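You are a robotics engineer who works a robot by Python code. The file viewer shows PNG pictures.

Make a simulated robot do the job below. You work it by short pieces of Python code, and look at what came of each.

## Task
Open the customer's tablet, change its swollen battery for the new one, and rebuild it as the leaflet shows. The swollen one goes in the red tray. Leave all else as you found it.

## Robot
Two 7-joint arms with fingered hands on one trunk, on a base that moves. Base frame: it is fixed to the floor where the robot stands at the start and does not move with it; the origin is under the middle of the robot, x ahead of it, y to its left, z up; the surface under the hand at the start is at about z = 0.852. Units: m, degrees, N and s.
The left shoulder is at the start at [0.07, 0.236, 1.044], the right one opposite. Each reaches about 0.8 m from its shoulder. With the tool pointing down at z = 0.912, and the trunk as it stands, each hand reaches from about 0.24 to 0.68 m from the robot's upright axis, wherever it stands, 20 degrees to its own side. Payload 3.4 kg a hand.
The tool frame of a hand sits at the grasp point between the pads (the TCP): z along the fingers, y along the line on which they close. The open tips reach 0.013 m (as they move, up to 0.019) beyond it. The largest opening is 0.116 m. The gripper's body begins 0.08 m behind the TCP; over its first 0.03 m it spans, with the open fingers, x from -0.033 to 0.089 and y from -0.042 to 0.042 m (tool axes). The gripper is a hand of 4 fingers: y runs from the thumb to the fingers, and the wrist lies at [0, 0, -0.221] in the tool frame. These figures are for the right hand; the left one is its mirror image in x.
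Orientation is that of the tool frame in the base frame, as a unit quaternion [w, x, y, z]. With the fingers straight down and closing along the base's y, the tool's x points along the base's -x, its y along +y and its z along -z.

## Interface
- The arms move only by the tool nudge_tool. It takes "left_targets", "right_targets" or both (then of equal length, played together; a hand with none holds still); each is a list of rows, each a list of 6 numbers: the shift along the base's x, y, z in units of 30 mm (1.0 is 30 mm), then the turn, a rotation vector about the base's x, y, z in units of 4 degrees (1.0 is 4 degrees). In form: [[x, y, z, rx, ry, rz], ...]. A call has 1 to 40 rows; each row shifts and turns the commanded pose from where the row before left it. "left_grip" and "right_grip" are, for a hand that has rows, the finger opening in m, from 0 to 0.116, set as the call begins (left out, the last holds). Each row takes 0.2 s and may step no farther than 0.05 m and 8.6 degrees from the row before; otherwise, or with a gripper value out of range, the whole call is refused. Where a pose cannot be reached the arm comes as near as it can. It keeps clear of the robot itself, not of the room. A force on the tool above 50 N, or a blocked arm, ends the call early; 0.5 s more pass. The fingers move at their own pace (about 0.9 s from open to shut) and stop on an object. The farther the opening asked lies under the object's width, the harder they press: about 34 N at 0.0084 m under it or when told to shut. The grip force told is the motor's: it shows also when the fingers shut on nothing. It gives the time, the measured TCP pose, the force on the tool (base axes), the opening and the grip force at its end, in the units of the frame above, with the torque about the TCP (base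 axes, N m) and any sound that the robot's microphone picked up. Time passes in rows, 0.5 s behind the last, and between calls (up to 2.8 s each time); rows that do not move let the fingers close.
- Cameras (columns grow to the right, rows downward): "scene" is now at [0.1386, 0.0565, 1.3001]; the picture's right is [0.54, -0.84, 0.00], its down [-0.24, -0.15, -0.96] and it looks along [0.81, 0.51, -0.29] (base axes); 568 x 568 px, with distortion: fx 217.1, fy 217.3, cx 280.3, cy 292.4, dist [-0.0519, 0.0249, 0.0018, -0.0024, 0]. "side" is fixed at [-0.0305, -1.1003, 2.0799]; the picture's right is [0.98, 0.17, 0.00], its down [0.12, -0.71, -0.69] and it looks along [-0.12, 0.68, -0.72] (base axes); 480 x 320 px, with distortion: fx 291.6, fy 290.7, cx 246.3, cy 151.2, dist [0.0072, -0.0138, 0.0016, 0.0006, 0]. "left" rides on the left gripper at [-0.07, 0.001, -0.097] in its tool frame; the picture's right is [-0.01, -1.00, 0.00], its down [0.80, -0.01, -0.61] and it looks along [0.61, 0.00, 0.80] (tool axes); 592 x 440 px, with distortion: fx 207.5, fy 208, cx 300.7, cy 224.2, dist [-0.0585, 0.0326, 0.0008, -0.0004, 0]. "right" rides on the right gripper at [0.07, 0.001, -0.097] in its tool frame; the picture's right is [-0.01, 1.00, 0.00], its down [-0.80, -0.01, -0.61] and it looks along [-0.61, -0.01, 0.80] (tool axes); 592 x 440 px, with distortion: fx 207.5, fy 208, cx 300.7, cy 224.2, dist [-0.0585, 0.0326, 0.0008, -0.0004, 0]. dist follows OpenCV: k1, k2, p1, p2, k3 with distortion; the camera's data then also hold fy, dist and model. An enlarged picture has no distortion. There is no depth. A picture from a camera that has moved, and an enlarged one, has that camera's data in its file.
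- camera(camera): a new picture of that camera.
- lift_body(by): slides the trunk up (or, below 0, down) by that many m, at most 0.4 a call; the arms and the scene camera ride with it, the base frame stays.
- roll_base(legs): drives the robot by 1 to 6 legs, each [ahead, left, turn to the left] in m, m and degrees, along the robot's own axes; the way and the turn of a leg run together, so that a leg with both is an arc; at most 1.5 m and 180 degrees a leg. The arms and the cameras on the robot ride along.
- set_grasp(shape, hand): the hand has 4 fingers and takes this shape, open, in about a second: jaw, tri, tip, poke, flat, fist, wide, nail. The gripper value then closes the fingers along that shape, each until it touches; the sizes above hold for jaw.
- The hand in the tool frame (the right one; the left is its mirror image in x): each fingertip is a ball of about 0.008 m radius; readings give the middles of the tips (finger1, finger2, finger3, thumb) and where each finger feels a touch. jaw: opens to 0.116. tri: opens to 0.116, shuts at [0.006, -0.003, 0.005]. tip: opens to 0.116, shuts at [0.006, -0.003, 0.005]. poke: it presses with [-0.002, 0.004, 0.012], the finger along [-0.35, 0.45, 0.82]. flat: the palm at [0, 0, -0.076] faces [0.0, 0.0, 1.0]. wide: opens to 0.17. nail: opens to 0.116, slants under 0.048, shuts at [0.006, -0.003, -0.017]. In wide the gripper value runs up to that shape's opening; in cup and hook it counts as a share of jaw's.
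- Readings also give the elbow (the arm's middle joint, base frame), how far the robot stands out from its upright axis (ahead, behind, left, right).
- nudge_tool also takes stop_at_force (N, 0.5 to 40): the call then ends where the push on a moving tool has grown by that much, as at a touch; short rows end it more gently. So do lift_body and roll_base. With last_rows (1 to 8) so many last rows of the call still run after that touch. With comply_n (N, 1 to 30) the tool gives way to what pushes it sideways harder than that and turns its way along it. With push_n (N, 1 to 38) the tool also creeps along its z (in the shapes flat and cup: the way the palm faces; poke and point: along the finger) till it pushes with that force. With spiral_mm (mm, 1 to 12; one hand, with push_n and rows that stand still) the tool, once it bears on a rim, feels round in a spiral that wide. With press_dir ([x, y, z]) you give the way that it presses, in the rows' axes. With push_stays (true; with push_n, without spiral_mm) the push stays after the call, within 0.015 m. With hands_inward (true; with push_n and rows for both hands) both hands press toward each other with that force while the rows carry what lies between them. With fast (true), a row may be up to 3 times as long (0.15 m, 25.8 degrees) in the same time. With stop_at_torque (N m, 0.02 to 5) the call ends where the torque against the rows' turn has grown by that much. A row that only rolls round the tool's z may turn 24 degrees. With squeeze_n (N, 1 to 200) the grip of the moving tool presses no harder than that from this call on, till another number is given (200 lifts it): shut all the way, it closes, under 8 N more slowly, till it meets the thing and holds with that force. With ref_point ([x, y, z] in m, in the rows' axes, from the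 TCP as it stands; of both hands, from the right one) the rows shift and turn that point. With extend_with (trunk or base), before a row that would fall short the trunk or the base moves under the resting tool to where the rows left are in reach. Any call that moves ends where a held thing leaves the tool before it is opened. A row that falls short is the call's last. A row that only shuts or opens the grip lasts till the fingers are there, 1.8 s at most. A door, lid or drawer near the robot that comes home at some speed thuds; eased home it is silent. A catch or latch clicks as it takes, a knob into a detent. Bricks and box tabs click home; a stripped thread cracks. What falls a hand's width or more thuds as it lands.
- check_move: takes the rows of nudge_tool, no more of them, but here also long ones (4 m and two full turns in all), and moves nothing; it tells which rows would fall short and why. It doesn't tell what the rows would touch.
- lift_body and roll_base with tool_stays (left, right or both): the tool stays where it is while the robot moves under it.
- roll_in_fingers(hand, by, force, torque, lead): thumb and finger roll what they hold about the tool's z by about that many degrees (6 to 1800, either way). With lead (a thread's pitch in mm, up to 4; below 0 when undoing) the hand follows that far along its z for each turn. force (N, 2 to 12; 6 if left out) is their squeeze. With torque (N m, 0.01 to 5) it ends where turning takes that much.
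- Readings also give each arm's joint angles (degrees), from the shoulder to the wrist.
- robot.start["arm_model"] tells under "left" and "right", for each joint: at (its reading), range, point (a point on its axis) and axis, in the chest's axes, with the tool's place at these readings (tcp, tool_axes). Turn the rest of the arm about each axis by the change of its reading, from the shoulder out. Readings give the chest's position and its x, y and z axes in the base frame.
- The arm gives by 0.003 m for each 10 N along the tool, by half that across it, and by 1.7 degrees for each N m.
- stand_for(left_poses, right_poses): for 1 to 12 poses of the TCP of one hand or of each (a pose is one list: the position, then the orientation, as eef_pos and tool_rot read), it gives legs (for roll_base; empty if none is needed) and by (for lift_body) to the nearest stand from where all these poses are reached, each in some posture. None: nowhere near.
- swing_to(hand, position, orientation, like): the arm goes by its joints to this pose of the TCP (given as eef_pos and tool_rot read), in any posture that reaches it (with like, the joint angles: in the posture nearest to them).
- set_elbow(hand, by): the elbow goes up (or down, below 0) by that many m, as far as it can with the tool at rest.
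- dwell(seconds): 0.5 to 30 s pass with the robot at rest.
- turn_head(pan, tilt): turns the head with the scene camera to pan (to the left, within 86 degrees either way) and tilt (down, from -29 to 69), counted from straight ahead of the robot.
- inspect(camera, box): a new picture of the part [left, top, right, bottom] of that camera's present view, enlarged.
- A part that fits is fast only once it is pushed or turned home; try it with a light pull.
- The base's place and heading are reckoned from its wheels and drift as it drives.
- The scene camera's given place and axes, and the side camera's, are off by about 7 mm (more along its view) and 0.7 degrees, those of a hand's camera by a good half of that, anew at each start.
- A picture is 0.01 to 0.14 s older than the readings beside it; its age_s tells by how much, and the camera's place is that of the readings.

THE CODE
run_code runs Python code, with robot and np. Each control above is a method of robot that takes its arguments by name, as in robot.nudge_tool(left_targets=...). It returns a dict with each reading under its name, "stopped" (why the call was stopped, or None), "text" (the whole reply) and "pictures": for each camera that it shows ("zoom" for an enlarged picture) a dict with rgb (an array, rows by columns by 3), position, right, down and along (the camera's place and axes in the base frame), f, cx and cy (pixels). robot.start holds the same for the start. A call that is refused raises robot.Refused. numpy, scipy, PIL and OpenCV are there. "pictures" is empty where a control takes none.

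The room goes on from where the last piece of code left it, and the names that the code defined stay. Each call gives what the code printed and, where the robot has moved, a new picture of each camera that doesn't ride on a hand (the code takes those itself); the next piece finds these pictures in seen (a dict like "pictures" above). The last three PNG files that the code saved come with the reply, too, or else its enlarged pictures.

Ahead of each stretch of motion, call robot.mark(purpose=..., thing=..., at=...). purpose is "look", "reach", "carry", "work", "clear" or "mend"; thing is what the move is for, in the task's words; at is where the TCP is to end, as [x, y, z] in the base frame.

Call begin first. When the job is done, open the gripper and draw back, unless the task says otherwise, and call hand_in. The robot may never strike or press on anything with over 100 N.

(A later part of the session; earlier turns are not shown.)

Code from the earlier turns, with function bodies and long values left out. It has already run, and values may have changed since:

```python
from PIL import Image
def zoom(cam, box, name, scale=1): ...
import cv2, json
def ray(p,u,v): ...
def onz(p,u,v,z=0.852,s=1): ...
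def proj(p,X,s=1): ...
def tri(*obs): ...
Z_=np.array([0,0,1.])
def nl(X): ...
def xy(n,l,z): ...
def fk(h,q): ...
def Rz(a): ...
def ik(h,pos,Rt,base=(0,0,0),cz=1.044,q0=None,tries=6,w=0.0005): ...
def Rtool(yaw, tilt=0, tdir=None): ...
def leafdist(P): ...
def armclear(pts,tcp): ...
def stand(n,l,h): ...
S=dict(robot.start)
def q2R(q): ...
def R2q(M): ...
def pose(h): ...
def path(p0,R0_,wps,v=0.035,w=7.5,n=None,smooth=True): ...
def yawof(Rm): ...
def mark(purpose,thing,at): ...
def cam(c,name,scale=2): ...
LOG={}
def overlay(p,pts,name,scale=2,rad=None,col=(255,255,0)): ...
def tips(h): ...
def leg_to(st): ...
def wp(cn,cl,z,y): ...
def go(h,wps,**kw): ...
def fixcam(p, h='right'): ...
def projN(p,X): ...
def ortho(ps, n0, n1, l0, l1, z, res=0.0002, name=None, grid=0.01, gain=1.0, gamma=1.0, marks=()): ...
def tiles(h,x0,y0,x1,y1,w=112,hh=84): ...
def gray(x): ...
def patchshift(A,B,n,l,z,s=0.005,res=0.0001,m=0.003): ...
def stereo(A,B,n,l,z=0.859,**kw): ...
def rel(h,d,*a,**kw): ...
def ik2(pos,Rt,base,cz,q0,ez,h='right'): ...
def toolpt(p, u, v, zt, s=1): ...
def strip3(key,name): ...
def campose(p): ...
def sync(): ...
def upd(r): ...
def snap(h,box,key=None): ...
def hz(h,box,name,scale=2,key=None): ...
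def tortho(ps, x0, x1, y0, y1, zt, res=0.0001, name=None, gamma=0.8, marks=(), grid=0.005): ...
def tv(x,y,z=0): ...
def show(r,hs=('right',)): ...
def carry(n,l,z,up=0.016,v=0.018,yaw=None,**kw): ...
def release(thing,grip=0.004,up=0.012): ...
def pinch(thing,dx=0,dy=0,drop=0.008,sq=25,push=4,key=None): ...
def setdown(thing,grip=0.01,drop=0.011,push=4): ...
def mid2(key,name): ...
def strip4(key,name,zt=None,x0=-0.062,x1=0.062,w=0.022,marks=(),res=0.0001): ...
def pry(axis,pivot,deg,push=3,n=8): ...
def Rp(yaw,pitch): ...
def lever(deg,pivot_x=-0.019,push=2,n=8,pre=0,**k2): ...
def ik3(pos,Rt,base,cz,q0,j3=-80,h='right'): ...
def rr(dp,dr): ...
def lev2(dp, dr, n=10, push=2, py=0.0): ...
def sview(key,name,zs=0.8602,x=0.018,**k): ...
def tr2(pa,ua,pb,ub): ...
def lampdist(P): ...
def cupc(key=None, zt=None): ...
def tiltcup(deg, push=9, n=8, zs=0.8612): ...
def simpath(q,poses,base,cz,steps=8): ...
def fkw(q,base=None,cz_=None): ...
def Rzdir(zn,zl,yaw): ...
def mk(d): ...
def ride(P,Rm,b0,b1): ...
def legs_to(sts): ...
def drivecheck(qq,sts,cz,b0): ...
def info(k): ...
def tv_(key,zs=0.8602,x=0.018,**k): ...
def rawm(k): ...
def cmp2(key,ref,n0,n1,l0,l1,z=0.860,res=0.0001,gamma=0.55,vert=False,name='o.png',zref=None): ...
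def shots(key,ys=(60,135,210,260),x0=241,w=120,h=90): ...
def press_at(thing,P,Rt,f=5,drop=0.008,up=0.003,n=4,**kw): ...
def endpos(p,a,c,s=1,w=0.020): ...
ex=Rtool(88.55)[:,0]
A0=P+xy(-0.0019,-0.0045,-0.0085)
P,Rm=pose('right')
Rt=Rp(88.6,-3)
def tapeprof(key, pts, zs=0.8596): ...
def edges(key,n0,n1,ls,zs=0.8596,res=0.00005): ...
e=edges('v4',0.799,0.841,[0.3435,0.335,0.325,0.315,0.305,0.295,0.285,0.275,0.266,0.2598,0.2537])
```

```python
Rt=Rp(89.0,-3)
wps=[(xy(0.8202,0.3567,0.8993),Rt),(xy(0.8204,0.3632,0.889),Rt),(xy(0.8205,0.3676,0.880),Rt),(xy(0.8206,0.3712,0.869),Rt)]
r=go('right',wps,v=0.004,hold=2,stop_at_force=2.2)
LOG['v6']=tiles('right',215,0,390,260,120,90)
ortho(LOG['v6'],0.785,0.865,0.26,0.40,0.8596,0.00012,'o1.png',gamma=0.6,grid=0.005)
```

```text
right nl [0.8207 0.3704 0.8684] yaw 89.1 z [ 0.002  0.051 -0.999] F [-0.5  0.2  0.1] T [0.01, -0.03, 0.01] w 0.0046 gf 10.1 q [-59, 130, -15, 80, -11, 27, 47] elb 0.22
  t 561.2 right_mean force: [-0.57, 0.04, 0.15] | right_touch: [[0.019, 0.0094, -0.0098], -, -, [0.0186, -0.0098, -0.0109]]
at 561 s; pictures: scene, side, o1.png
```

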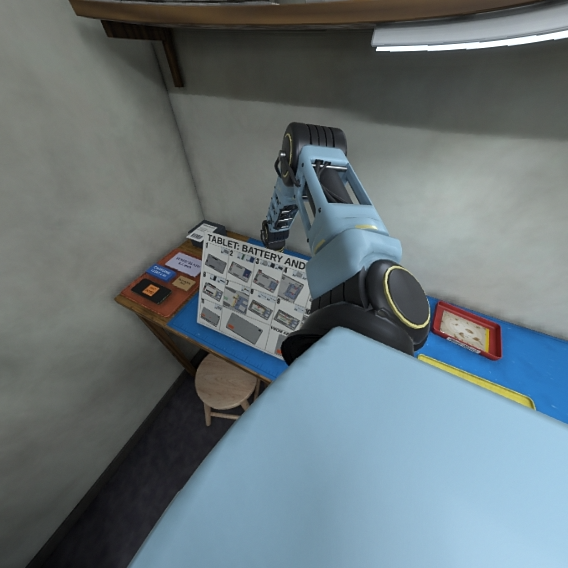

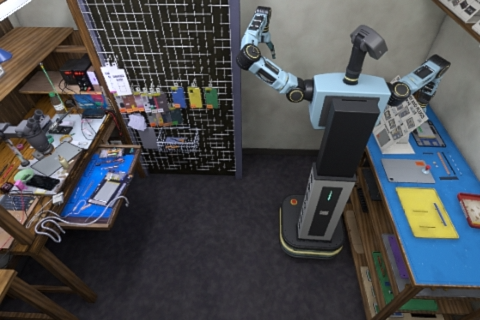

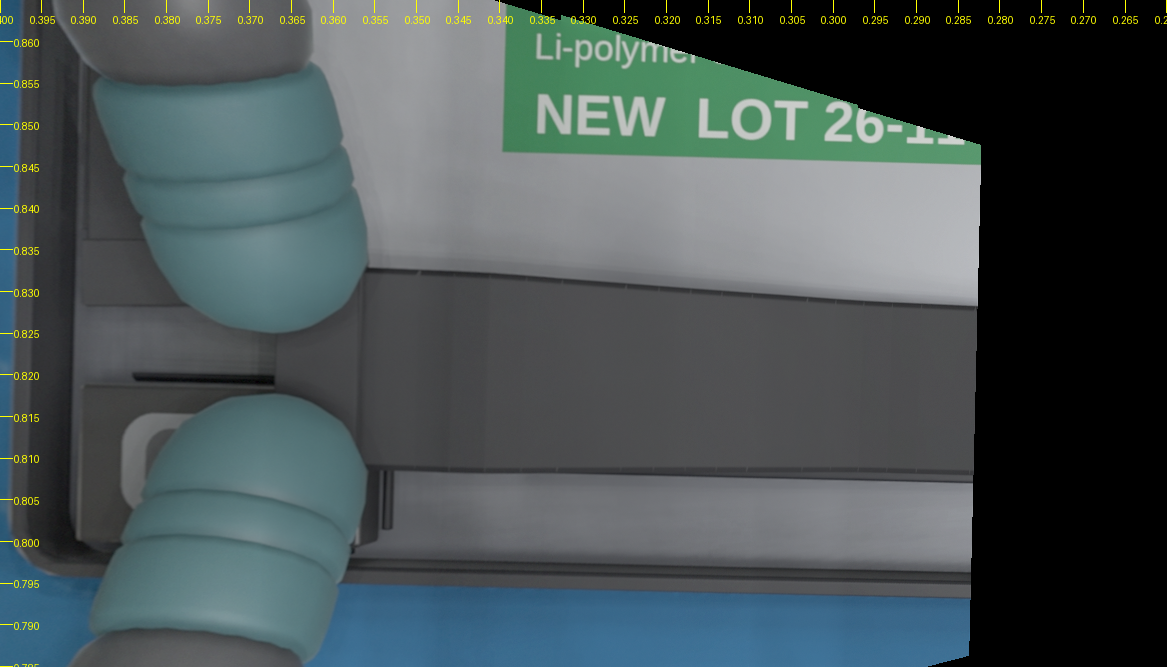

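```python
wps=[(xy(0.8207,0.3724,0.862),Rt),(xy(0.8207,0.3731,0.8545),Rt)]
r=go('right',wps,v=0.003,hold=1,stop_at_force=2.2)
P,Rm=pose('right');mark('clear','near long tape',P+0.006*Z_)
r=upd(robot.nudge_tool(right_targets=[[0]*6]*3+[[0,0,0.1,0,0,0]]*2,right_grip=0.0145));show(r)
LOG['v7']=tiles('right',215,0,390,260,120,90)
ortho(LOG['v7'],0.785,0.865,0.26,0.40,0.8596,0.00012,'o1.png',gamma=0.6,grid=0.005)
```

```text
right nl [0.8205 0.3726 0.8542] yaw 89.2 z [ 0.002  0.049 -0.999] F [ 1.1  0.2 -0.3] T [0.04, 0.01, 0.01] w 0.0046 gf 11.0 q [-64, 129, -12, 77, -11, 27, 47] elb 0.21
  t 563.0 right_touch: [[0.0192, 0.0095, -0.0103], -, -, [0.0189, -0.0101, -0.0117]]
right nl [0.8197 0.3732 0.8609] yaw 89.1 z [ 0.002  0.051 -0.999] F [-1.9 -0.7 -0.6] T [-0.03, -0.02, -0.02] w 0.0147 gf 0.1 q [-62, 130, -13, 78, -11, 27, 47] elb 0.21
  t 565.1 right_touch: [-, -, -, [0.0191, -0.014, -0.009]]
at 565 s; pictures: scene, side, o1.png
```

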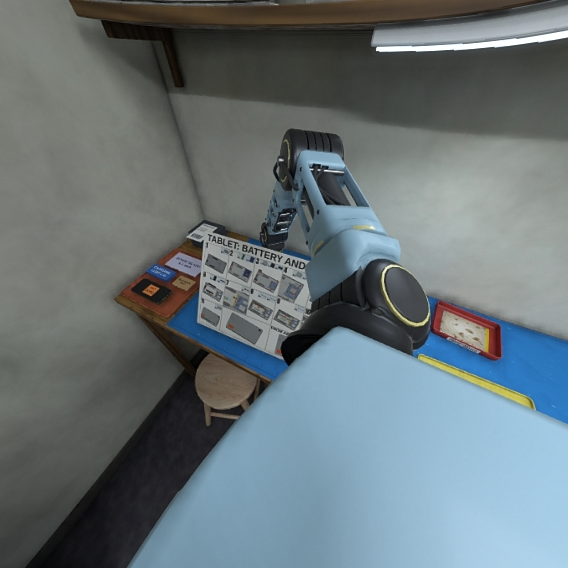

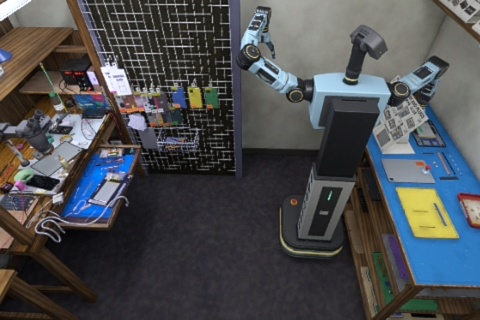

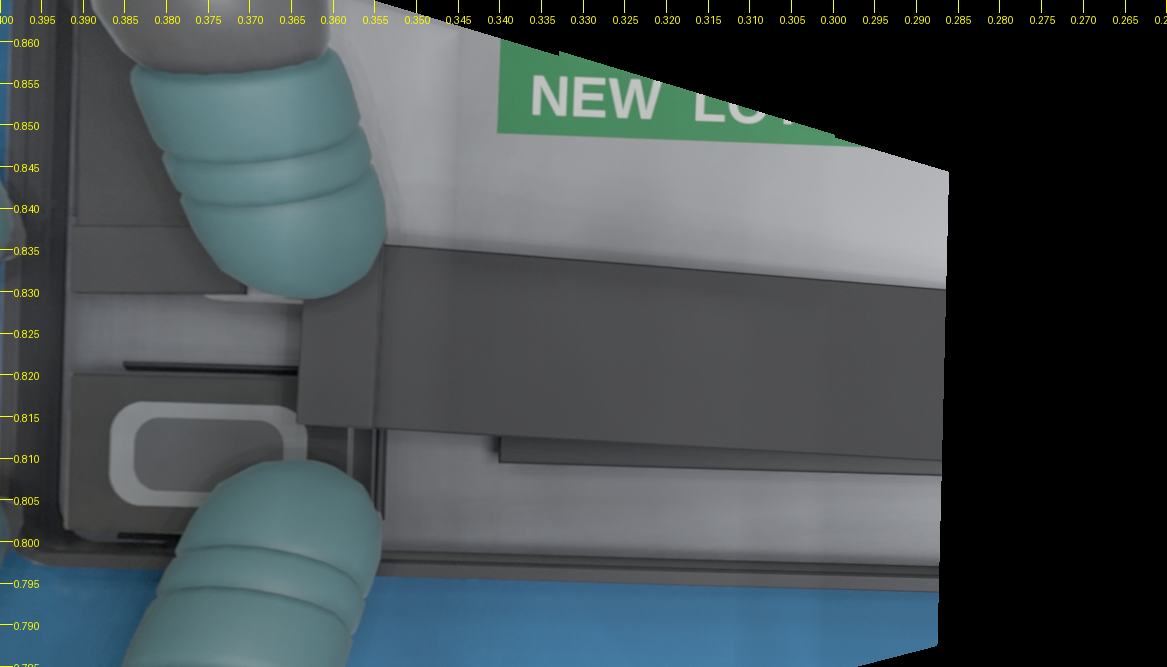

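```python
P,Rm=pose('right');mark('mend','near long tape, tab off the nail',P+xy(-0.0025,0.0003,-0.009))
r=rel('right',xy(-0.0027,0.0003,-0.004),3)
r=rel('right',[0,0,-0.008],6,stop_at_force=2)
r=upd(robot.nudge_tool(right_targets=[[0]*6]*3,push_n=4));show(r)
LOG['v8']=tiles('right',215,0,390,260,120,90)
ortho(LOG['v8'],0.785,0.865,0.26,0.40,0.8596,0.00012,'o1.png',gamma=0.6,grid=0.005)
```

```text
right nl [0.8198 0.3732 0.859 ] yaw 89.1 z [ 0.001  0.052 -0.999] F [-0.3 -0.8 -0.1] T [0.04, 0.0, -0.05] w 0.0145 gf 0.0 q [-63, 130, -12, 78, -11, 27, 47] elb 0.21
  t 566.1 right_touch: [-, -, -, [0.0196, -0.0152, -0.0076]]
right nl [0.8188 0.3733 0.8532] yaw 89.2 z [ 0.001  0.051 -0.999] F [1.6 0.  2.1] T [-0.03, -0.02, -0.01] w 0.0132 gf 0.2 q [-64, 130, -12, 77, -11, 27, 47] elb 0.21
  t 567.8 right_touch: [-, -, -, [0.0189, -0.0122, -0.0081]] | stopped in row 6 (right hand): the force on the tool changed by as much as was asked
right nl [0.8184 0.3731 0.8517] yaw 89.2 z [ 0.     0.049 -0.999] F [ 0.8 -0.6  3.2] T [-0.03, 0.0, 0.05] w 0.0147 gf 0.1 q [-65, 130, -11, 77, -11, 27, 47] elb 0.20
  t 568.6 right_mean force: [1.5, 0.87, 2.19] | right_touch: [[0.0159, 0.0122, -0.0085], -, -, [0.019, -0.0135, -0.0091]]
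at 569 s; pictures: scene, side, o1.png
```

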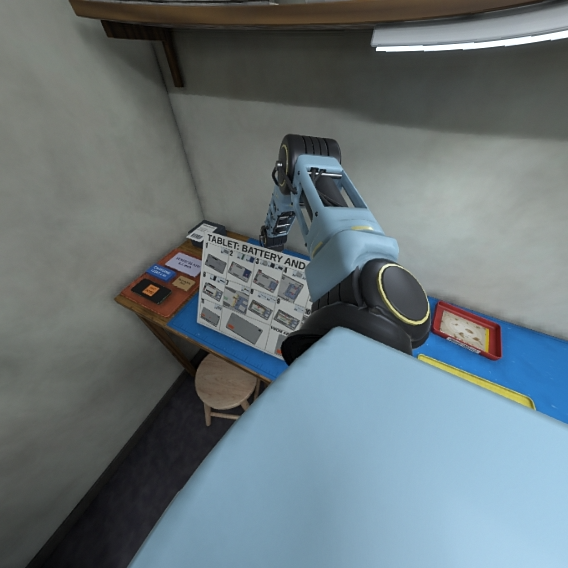

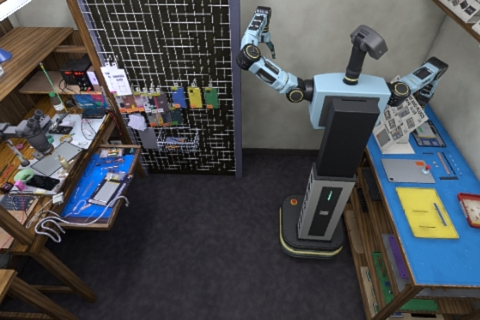

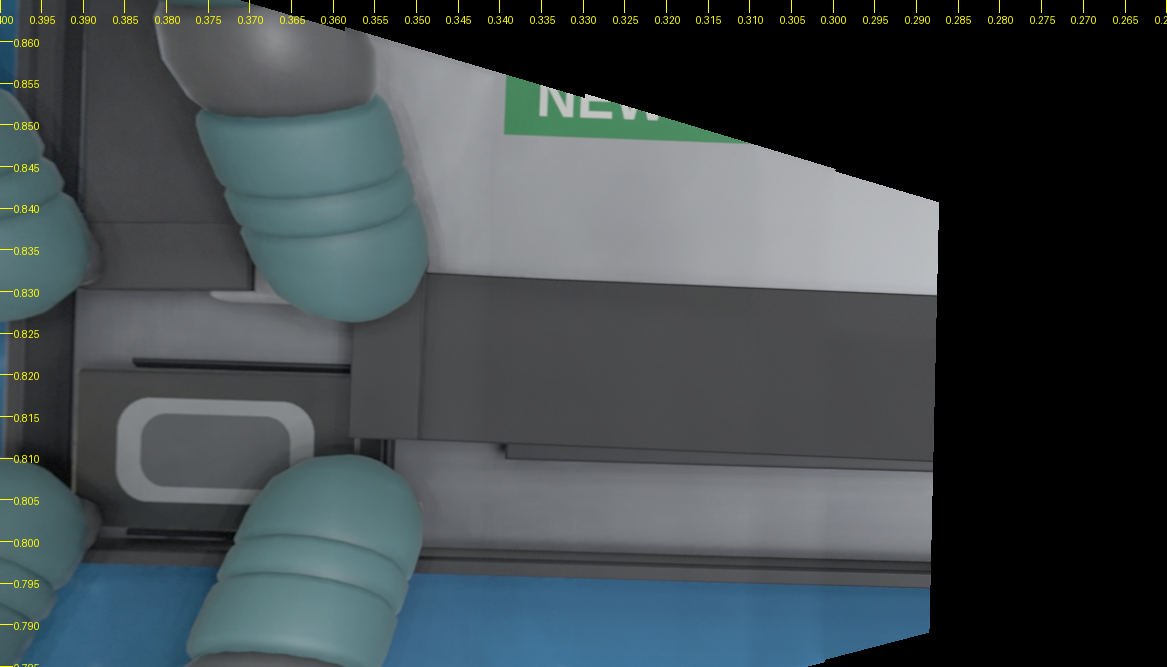

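```python
r=upd(robot.nudge_tool(right_targets=[[0]*6]*3,push_n=4,right_grip=0.021));show(r)
P,Rm=pose('right');mark('clear','near long tape',P+0.007*Z_)
r=rel('right',[0,0,0.007],3,hold=1)
LOG['v9']=tiles('right',215,0,390,260,120,90)
ortho(LOG['v9'],0.785,0.865,0.26,0.40,0.8596,0.00012,'o1.png',gamma=0.6,grid=0.005)
```

```text
right nl [0.8182 0.3732 0.8512] yaw 89.2 z [-0.001  0.049 -0.999] F [ 0.8 -0.1  3.7] T [-0.11, 0.08, 0.02] w 0.0218 gf 0.0 q [-65, 130, -11, 77, -11, 27, 47] elb 0.20
  t 569.9 right_mean force: [0.93, 0.11, 3.3] | right_touch: [[0.0232, 0.0186, -0.0103], -, [-0.0193, -0.016, -0.0075], [0.023, -0.0164, -0.0083]]
right nl [0.8169 0.374  0.8573] yaw 89.2 z [ 0.002  0.051 -0.999] F [-0.5  0.6  0.6] T [-0.02, 0.0, -0.02] w 0.0217 gf 0.0 q [-63, 130, -12, 78, -11, 27, 48] elb 0.21
  t 571.2
at 571 s; pictures: scene, side, o1.png
```

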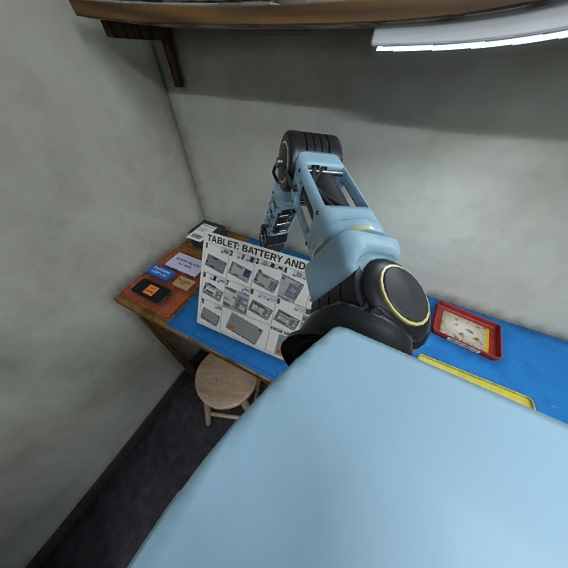

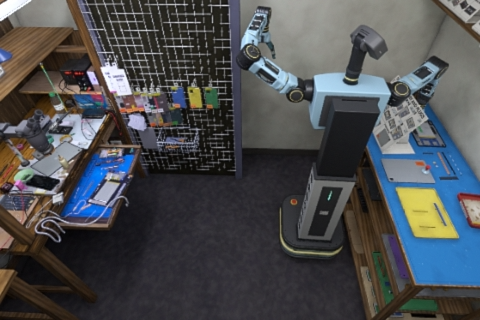

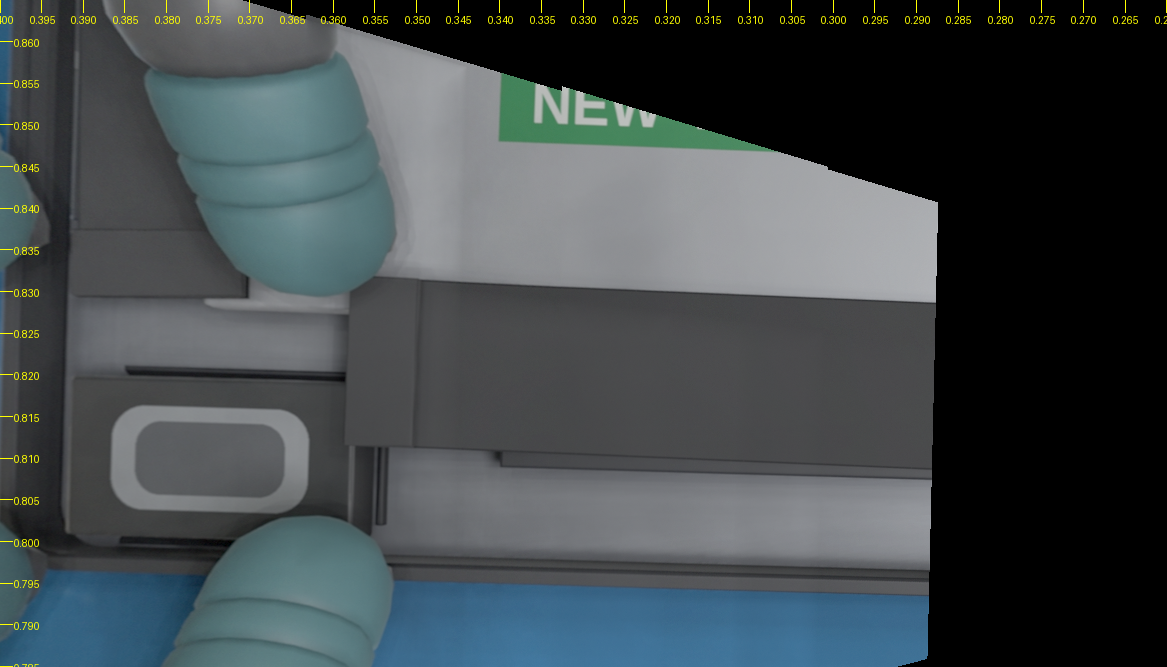

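```python
Rt=Rp(88.3,0)
P=press_at('press the near tape down',xy(0.8195,0.314,0.856),Rt,f=6,grip=0.0,squeeze_n=4,drop=0.009)
r=rel('right',[0,0,0.006],2)
P=press_at('press the near tape down',xy(0.819,0.295,0.8555),Rt,f=6,drop=0.009)
LOG['v10']=tiles('right',215,0,390,300,120,90)
ortho(LOG['v10'],0.785,0.865,0.21,0.37,0.8596,0.00012,'o1.png',gamma=0.6,grid=0.005)
```

```text
right nl [0.8192 0.3139 0.8555] yaw 88.2 z [-0.006  0.006 -1.   ] F [-0.3 -0.1  0.8] T [0.04, -0.01, -0.01] w 0.0 gf 3.8 q [-55, 127, -22, 87, -13, 23, 46] elb 0.22
  t 573.2 
right nl [0.8212 0.3123 0.8504] yaw 88.1 z [-0.004  0.007 -1.   ] F [ 0.   0.3 -0.7] T [-0.02, 0.01, 0.01] w 0.0 gf 3.8 q [-57, 127, -21, 86, -13, 23, 46] elb 0.22
  t 574.8 stopped in row 5 (right hand): the force on the tool changed by as much as was asked
right nl [0.8206 0.3141 0.8494] yaw 88.0 z [-0.004  0.005 -1.   ] F [ 0.1 -0.2  6.6] T [-0.07, 0.0, 0.02] w 0.0 gf 4.3 q [-57, 127, -20, 85, -13, 23, 46] elb 0.22
  t 576.0 right_mean force: [0.38, 0.6, 4.49]
right nl [0.8205 0.3119 0.8542] yaw 88.1 z [-0.004  0.004 -1.   ] F [ 0.7 -0.3 -0.7] T [0.02, 0.01, 0.0] w 0.0 gf 4.2 q [-56, 127, -21, 86, -13, 23, 46] elb 0.22
  t 576.9 
right nl [0.8178 0.2967 0.8552] yaw 88.0 z [ 0.001 -0.004 -1.   ] F [ 0.1  0.1 -0.1] T [-0.05, 0.02, 0.01] w 0.0 gf 4.5 q [-54, 127, -24, 89, -13, 22, 45] elb 0.23
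  t 577.7 
right nl [0.8183 0.2971 0.8512] yaw 88.0 z [ 0.001 -0.004 -1.   ] F [-0.2 -0.9 -0.2] T [0.0, 0.0, -0.03] w 0.0 gf 4.1 q [-55, 126, -23, 88, -13, 21, 45] elb 0.23
  t 579.1 stopped in row 5 (right hand): the force on the tool changed by as much as was asked
right nl [0.8191 0.2967 0.8504] yaw 88.1 z [ 0.001 -0.003 -1.   ] F [0.3 0.4 5.1] T [-0.01, 0.01, 0.03] w 0.0 gf 4.7 q [-55, 126, -23, 88, -13, 21, 45] elb 0.23
  t 580.1 right_mean force: [0.53, 0.31, 3.81]
at 580 s; pictures: scene, side, o1.png
```

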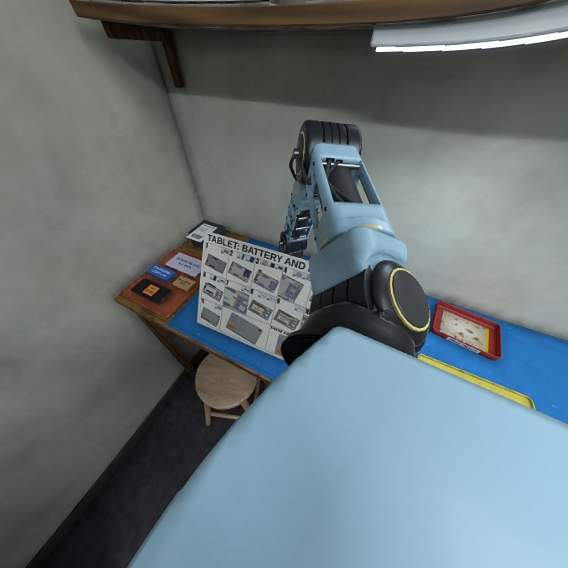

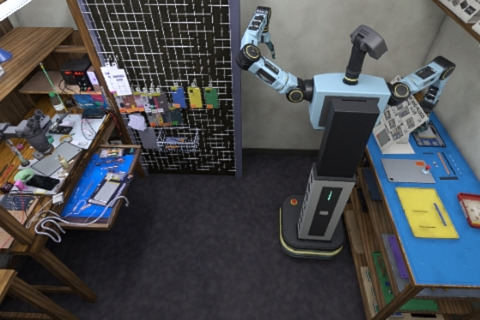

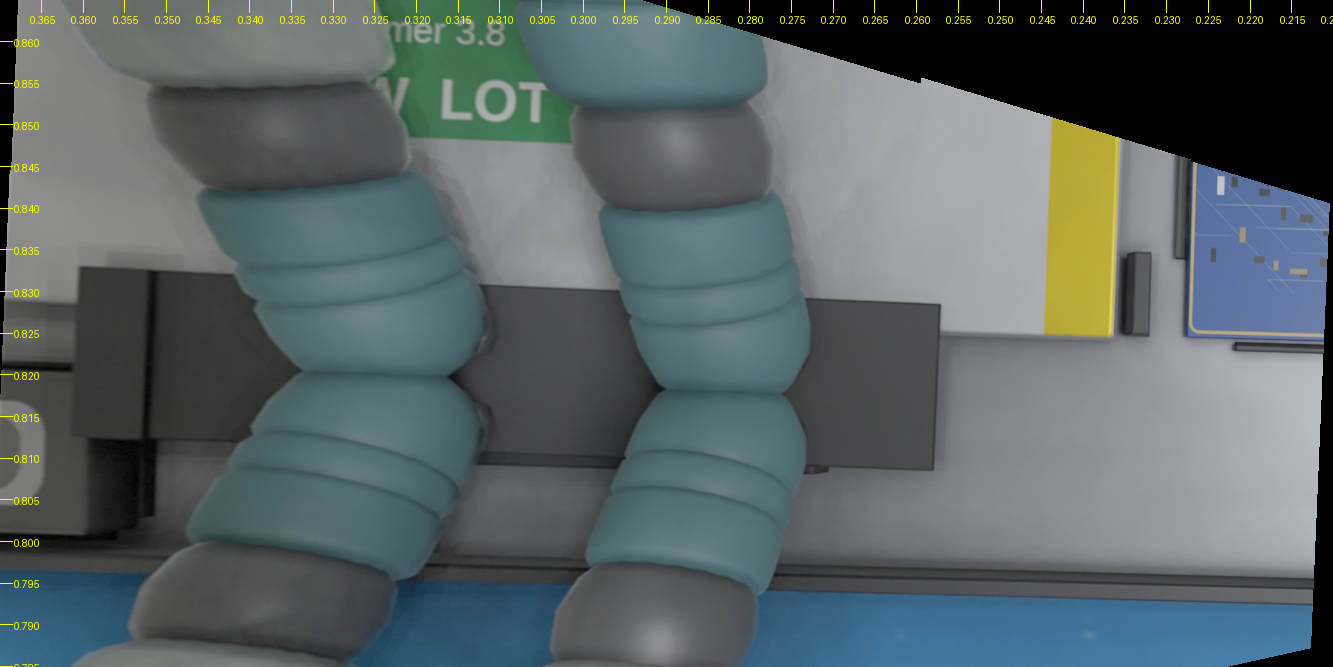

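```python
b=S['robot x, y, heading'];cz=S['chest position'][2];q=S['right_joint angles']
Rt=Rp(2.7,-3)
wps=[(xy(0.822,0.292,0.872),Rp(86,0)),(xy(0.88,0.12,0.885),Rp(50,-2)),(xy(0.927,-0.06,0.872),Rt),(xy(0.9295,-0.077,0.852),Rt)]
qq=simpath(q,wps,b,cz)
qq=simpath(qq,[(xy(0.872,-0.08,0.955),Rt),(xy(0.90,0.12,0.955),Rp(50,-3)),(xy(0.937,0.32,0.935),Rp(88.3,-3)),(xy(0.9375,0.35,0.90),Rp(88.3,-3)),(xy(0.938,0.369,0.851),Rp(88.3,-3))],b,cz)
print(robot.check_move(right_targets=path(*pose('right'),wps,0.035,7.5,None,True))['text'][:200])
w2=wps+[(xy(0.872,-0.08,0.955),Rt),(xy(0.90,0.12,0.955),Rp(50,-3)),(xy(0.937,0.32,0.935),Rp(88.3,-3)),(xy(0.9375,0.35,0.90),Rp(88.3,-3)),(xy(0.938,0.369,0.851),Rp(88.3,-3))]
rows=path(*pose('right'),w2,0.05,8,None,False);print(len(rows))
print(robot.check_move(right_targets=rows)['text'][:400])
```

```text
[0.822 0.292 0.872] yaw 86 err 0.000 [-50. 129. -28.  92. -13.  23.  47.] clr 0.087 lamp 0.141 elbow [0.71 0.2  1.36]
   [0.88  0.12  0.885] yaw 50 err 0.000 [-17. 119. -71.  96.   5.  20.  42.] clr 0.100 lamp 0.112 elbow [0.74 0.1  1.38]
   [ 0.927 -0.06   0.872] yaw 3 err 0.000 [   1.  106. -111.   77.   39.   33.   45.] clr 0.143 lamp 0.113 elbow [0.75 0.05 1.33]
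   [ 0.93  -0.077  0.852] yaw 3 err 0.000 [   3.  100. -117.   72.   46.   35.   41.] clr 0.167 lamp 0.153 elbow [0.76 0.05 1.3 ]
   [ 0.872 -0.08   0.955] yaw 3 err 0.000 [  -1.  125. -114.   99.   42.   32.   35.] clr 0.175 lamp 0.099 elbow [0.72 0.05 1.41]
   [0.9   0.12  0.955] yaw 50 err 0.000 [-19. 130. -75.  98.  19.  29.  31.] clr 0.176 lamp 0.098 elbow [0.71 0.12 1.42]
   [0.937 0.32  0.935] yaw 88 err 0.000 [-56. 125. -29.  62.   4.  46.  27.] clr 0.175 lamp 0.104 elbow [0.72 0.2  1.34]
   [0.938 0.35  0.9  ] yaw 88 err 0.067 [-65. 113.  -0.  54. -28.  47.  44.] clr 0.152 lamp 0.158 elbow [0.74 0.17 1.3 ]
   [0.938 0.369 0.851] yaw 88 err 0.389 [-65. 112.  -0.  62. -33.  35.  49.] clr 0.134 lamp 0.183 elbow [0.74 0.17 1.3 ]
every row is in reach
right fingertips at the last pose, as now bent (base frame): [[0.908, 0.078, 0.867], [0.945, 0.086, 0.869], [0.948, 0.075, 0.869], [0.911, 0.066, 0.867]]
27
every row is in reach
right fingertips at the last pose, as now bent (base frame): [[0.861, 0.497, 0.866], [0.856, 0.535, 0.868], [0.867, 0.536, 0.868], [0.873, 0.499, 0.866]]
at 580 s; pictures: scene, side
```

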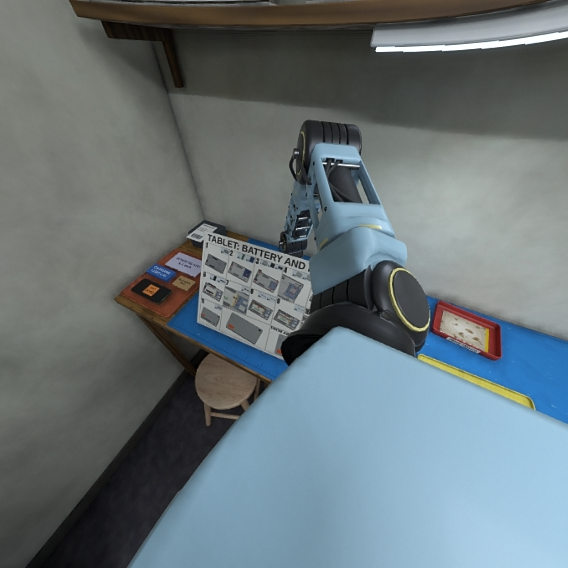

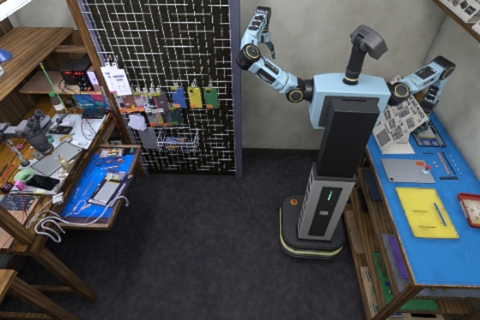

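```python
mark('reach','far long tape',xy(0.9295,-0.077,0.845))
r=go('right',wps,v=0.03,grip=0.0145,hold=1)
sview('w1','o.png',zs=0.8525,x0=-0.01,x1=0.08,w=0.03,marks=[(0.019,0.0004)])
p=hz('right',[251,120,351,220],'o1.png',2)
```

```text
right nl [ 0.9298 -0.0777  0.8514] yaw 2.8 z [ 0.05   0.    -0.999] F [-0.3  0.2  0.4] T [-0.01, 0.0, 0.02] w 0.0145 gf 0.0 q [4, 99, -119, 70, 45, 36, 41] elb 0.19
  t 584.0
at 584 s; pictures: scene, side, o.png, o1.png
```

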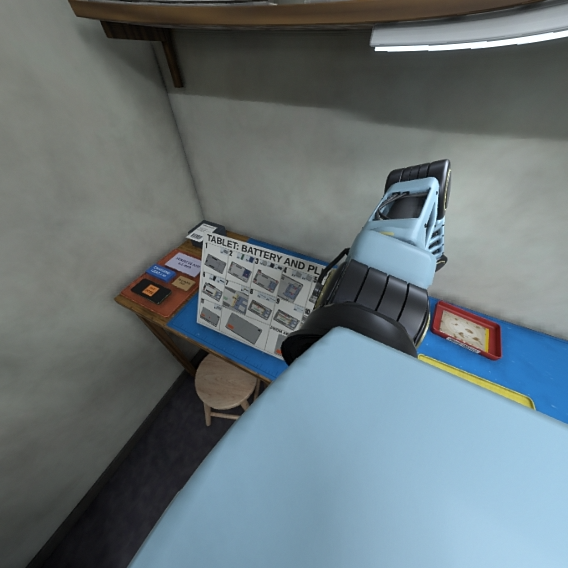

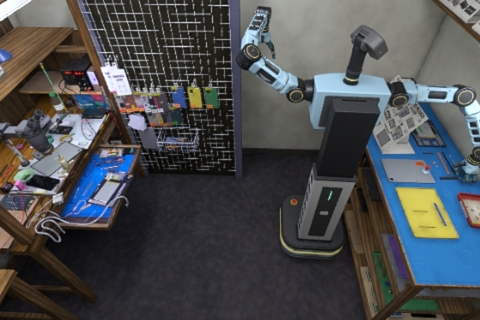

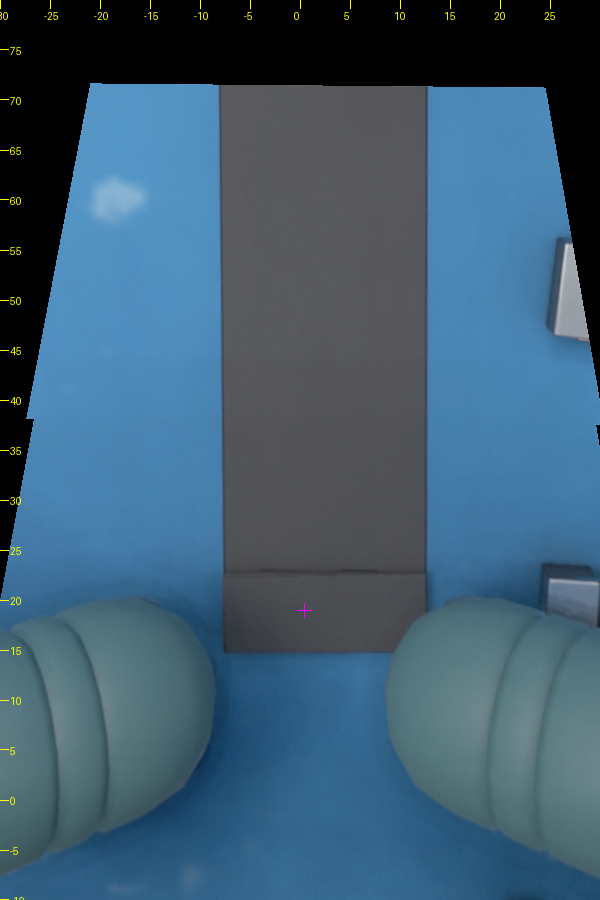

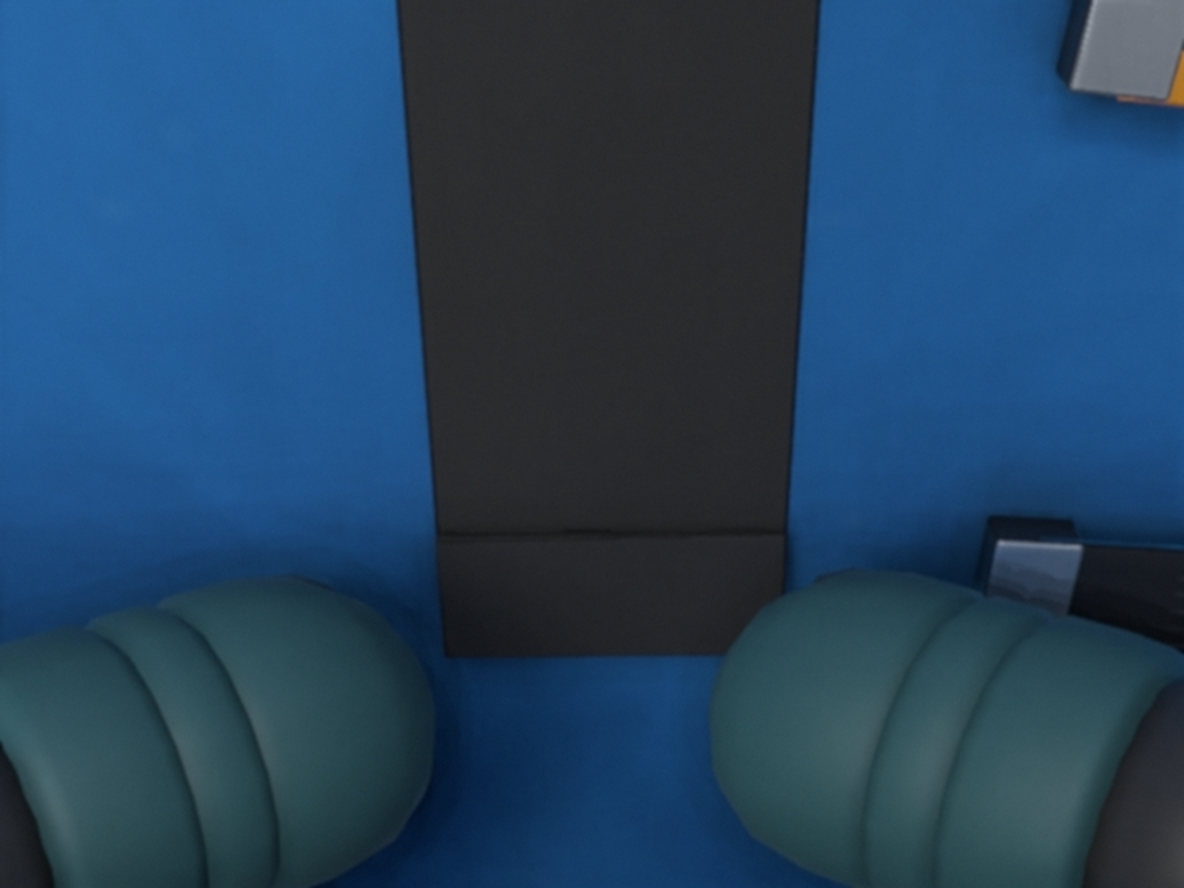

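```python
def tv2(key,zs,x0=0.010,x1=0.035,w=0.014,g=0.45):
    ps=LOG[key];P,Rm=ps[0]['pose'];zt=(zs-(P+Rm[:,0]*0.018)[2])/Rm[2,2]
    im=tortho(ps,x0,x1,-w,w,zt,0.00005,None,gamma=g,grid=0.002);return im
ims=[tv2('w1',0.8525),tv2('v1',0.8525),tv2('s14',0.860),tv2('n1',0.860)]
W=Image.new('RGB',(1120,1000))
for i,im in enumerate(ims): W.paste(im,(560*(i%2),500*(i//2)))
a=np.array(W).astype(float);a=np.clip((a-80)*3.0+60,0,255).astype(np.uint8);Image.fromarray(a).save('o.png')
Image.fromarray(LOG['s21'][0]['rgb'] if isinstance(LOG['s21'],list) else LOG['s21']['rgb']).save('o1.png')
```

```text
at 584 s; pictures: o.png, o1.png
```

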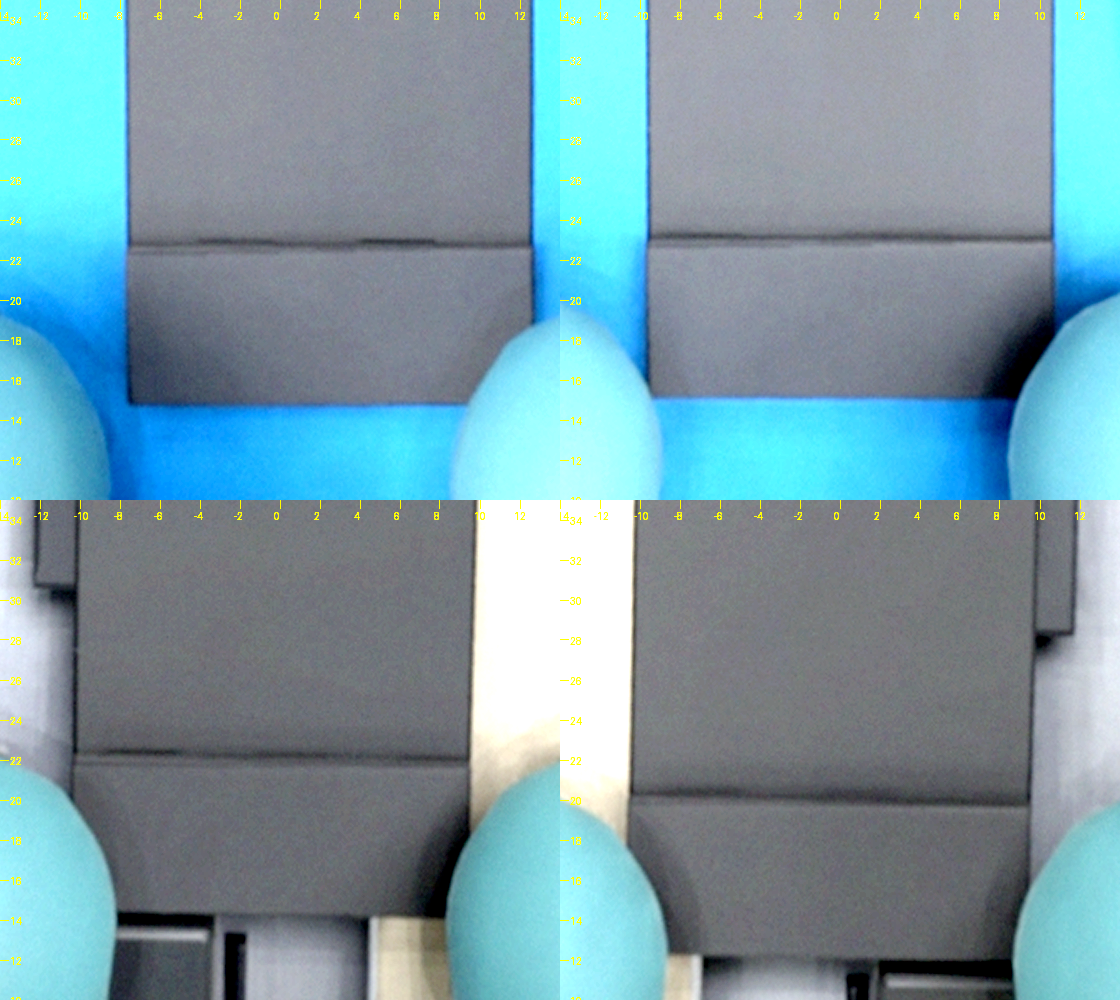

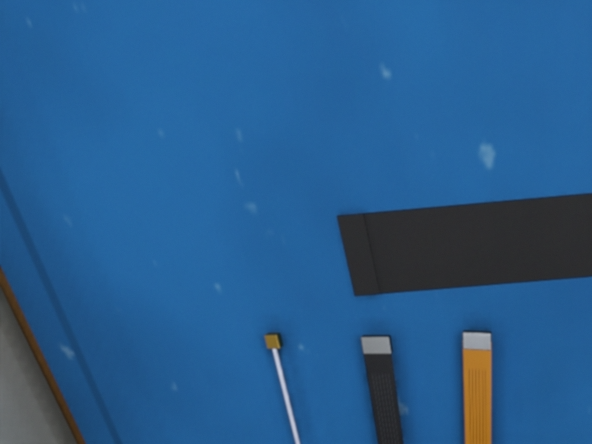

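```python
pinch('far long tape',dx=-0.0002,dy=0.0022,drop=0.009,sq=7,push=4)
r=upd(robot.nudge_tool(right_targets=[[0]*6]*4,right_grip=0.0,squeeze_n=11,push_n=4));show(r);print(S['right_fingertips'])
mark('carry','far long tape',xy(0.937,0.369,0.851))
P0,Rm=pose('right');Rt=Rp(2.7,-3);ex=tv(1,0);ex/=np.linalg.norm(ex)
r=go('right',[(P0+0.004*Z_,Rt),(P0+ex*0.003+0.010*Z_,Rt),(P0+ex*0.009+0.019*Z_,Rt)],v=0.0025,hold=3)
p=hz('right',[200,0,400,260],'o.png',1.5)
```

```text
right nl [ 0.9299 -0.0768  0.8448] yaw 2.8 z [ 0.052 -0.001 -0.999] F [ 0.7 -0.9  1.5] T [0.02, 0.04, 0.02] w 0.0139 gf 0.1 q [4, 98, -119, 69, 45, 35, 41] elb 0.18
  t 585.8 right_touch: [-, -, -, [0.0229, -0.0122, -0.0092]] | stopped in row 6 (right hand): the force on the tool changed by as much as was asked
right nl [ 0.9301 -0.0766  0.8443] yaw 2.9 z [ 0.051 -0.001 -0.999] F [-0.4  0.4  3.8] T [-0.03, 0.06, 0.02] w 0.0148 gf 0.1 q [4, 98, -119, 69, 45, 35, 42] elb 0.18
  t 586.5 right_mean force: [-0.82, 0.28, 2.58] | right_touch: [[0.0221, 0.0121, -0.0085], -, -, [0.0219, -0.0133, -0.0088]]
right nl [ 0.9298 -0.0771  0.8446] yaw 3.0 z [ 0.051 -0.    -0.999] F [0.4 0.3 3.7] T [0.0, 0.08, 0.03] w 0.0057 gf 7.2 q [4, 98, -119, 68, 45, 36, 42] elb 0.18
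  t 587.8 right_mean force: [-0.18, 0.46, 3.64] | right_touch: [[0.0184, 0.0105, -0.0086], -, -, [0.0209, -0.0087, -0.0089]]
[[0.0188, 0.0134, -0.0182], [-0.0181, 0.0072, -0.0188], [-0.0195, -0.005, -0.0177], [0.0195, -0.012, -0.0186]]
right nl [ 0.9297 -0.0772  0.8446] yaw 3.0 z [ 0.051  0.    -0.999] F [ 0.1 -0.2  4.7] T [-0.02, 0.11, 0.03] w 0.0058 gf 10.9 q [4, 98, -119, 68, 45, 36, 42] elb 0.18
  t 589.0 right_mean force: [0.46, -0.14, 3.58] | right_touch: [[0.0182, 0.0117, -0.0087], -, -, [0.0212, -0.0087, -0.0086]]
[[0.0188, 0.0134, -0.0182], [-0.0187, 0.0065, -0.0191], [-0.019, -0.005, -0.0197], [0.0195, -0.012, -0.0186]]
right nl [ 0.9221 -0.0782  0.8612] yaw 2.4 z [ 0.058  0.002 -0.998] F [-0.6  0.7 -0.8] T [0.02, -0.04, 0.03] w 0.0052 gf 11.2 q [4, 103, -118, 75, 44, 34, 40] elb 0.20
  t 591.7 right_mean force: [-0.15, -0.18, -0.61] | right_touch: [[0.0152, 0.011, -0.0087], -, -, [0.015, -0.0092, -0.0089]]
at 592 s; pictures: scene, side, o.png
```

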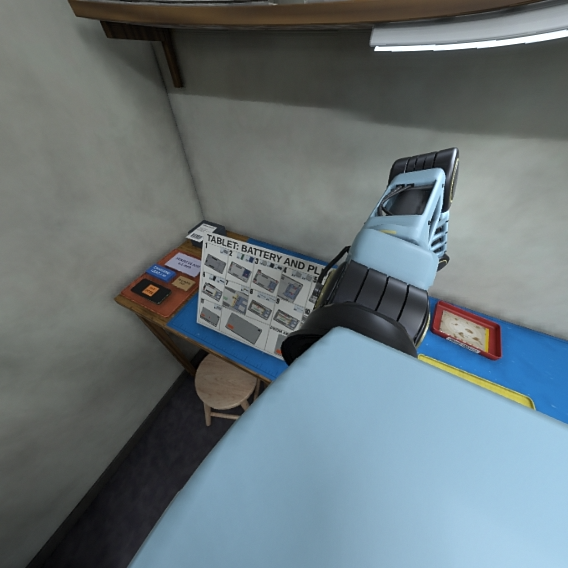

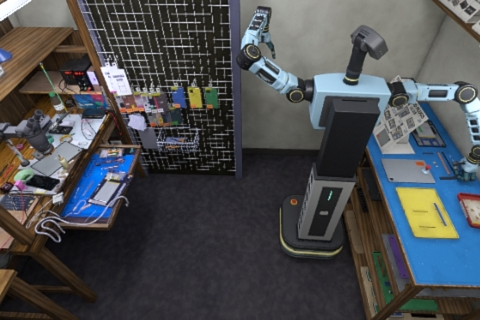

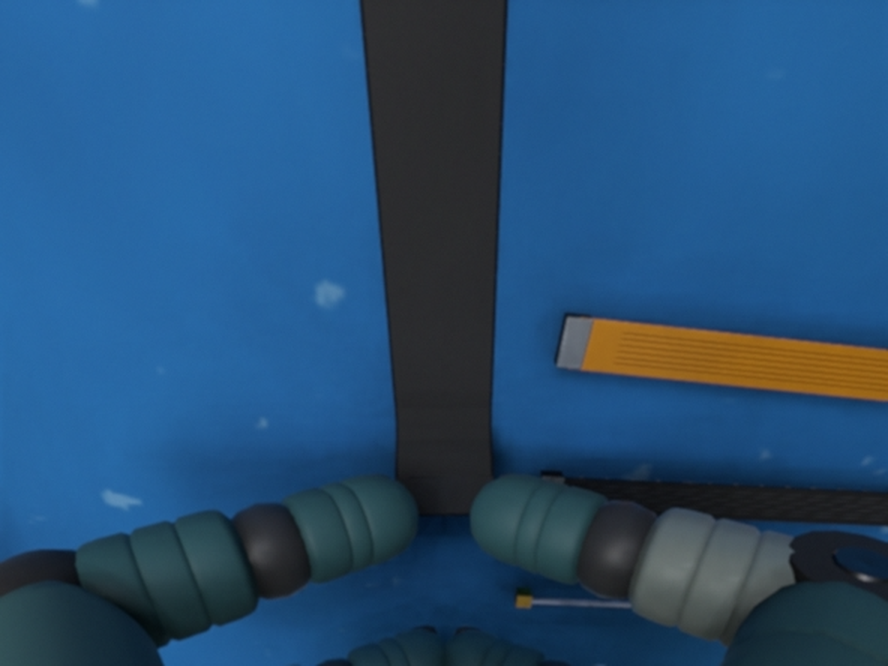

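```python
wps=[(P0+ex*0.030+0.050*Z_,Rt),(P0+ex*0.055+0.089*Z_,Rt),(P0+ex*0.053+0.110*Z_,Rt)]
r=go('right',wps,v=0.0065,hold=2)
p=hz('right',[200,0,400,260],'o.png',1.5,key='w2')
```

```text
right nl [ 0.8765 -0.0782  0.9547] yaw 3.0 z [ 0.049  0.005 -0.999] F [-0.2  0.2 -0.6] T [-0.01, 0.0, -0.02] w 0.0055 gf 11.0 q [0, 124, -114, 97, 40, 33, 35] elb 0.29
  t 596.0 right_mean force: [0.2, -0.15, 0.26] | right_touch: [[0.0147, 0.0106, -0.0084], -, -, [0.0155, -0.0086, -0.0092]]
at 596 s; pictures: scene, side, o.png
```

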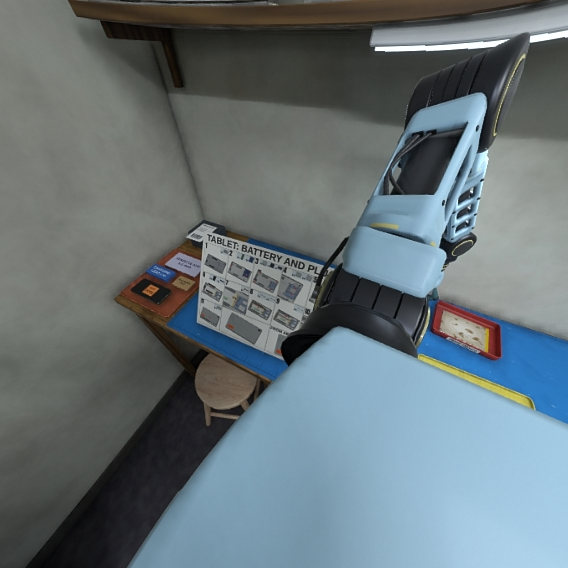

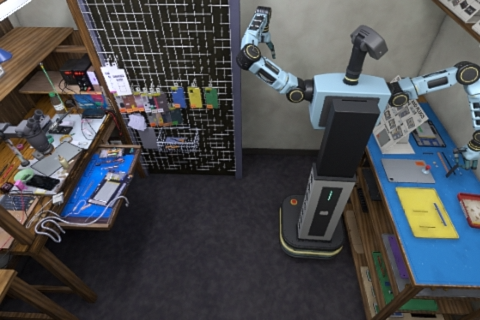

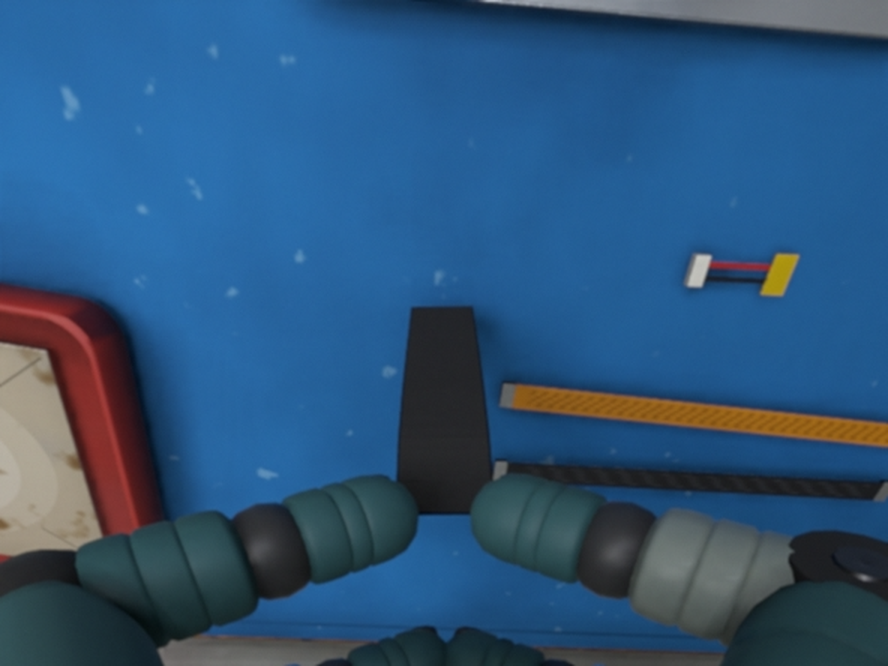

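```python
M,W_,ang=endpos(LOG['w2'],(412,307),(473,307),1.5);print(M,W_,ang)
b=S['robot x, y, heading'];cz=S['chest position'][2];q=S['right_joint angles']
Rt=Rp(88.4,-3)
T=xy(0.9335,0.253,0.875)-Rt@M;print(nl(T))
wps=[(xy(0.885,-0.04,0.968),Rp(15,-3)),(xy(0.91,0.14,0.968),Rp(60,-3)),(T,Rt)]
qq=simpath(q,wps,b,cz)
print(robot.check_move(right_targets=path(*pose('right'),wps+[(xy(0.9365,0.35,0.905),Rt),(xy(0.937,0.369,0.851),Rt)],0.03,7.5,None,False))['text'][:300])
```

```text
[0.0351 0.0004 0.0897] [ 0.8459 -0.0792  0.8634] -0.5297664256508964
[0.9347 0.2833 0.9664]
   [ 0.885 -0.04   0.968] yaw 15 err 0.000 [  -4.  129. -106.  100.   35.   32.   33.] clr 0.206 lamp 0.098 elbow [0.72 0.06 1.43]
   [0.91  0.14  0.968] yaw 60 err 0.000 [-19. 131. -72.  95.  15.  32.  27.] clr 0.185 lamp 0.099 elbow [0.71 0.12 1.43]
   [0.935 0.283 0.966] yaw 88 err 0.000 [-40. 127. -43.  72.   2.  44.  24.] clr 0.195 lamp 0.104 elbow [0.72 0.17 1.38]
every row is in reach
right fingertips at the last pose, as now bent (base frame): [[0.851, 0.497, 0.867], [0.853, 0.536, 0.871], [0.864, 0.537, 0.871], [0.876, 0.501, 0.867]]
at 596 s; pictures: scene, side
```

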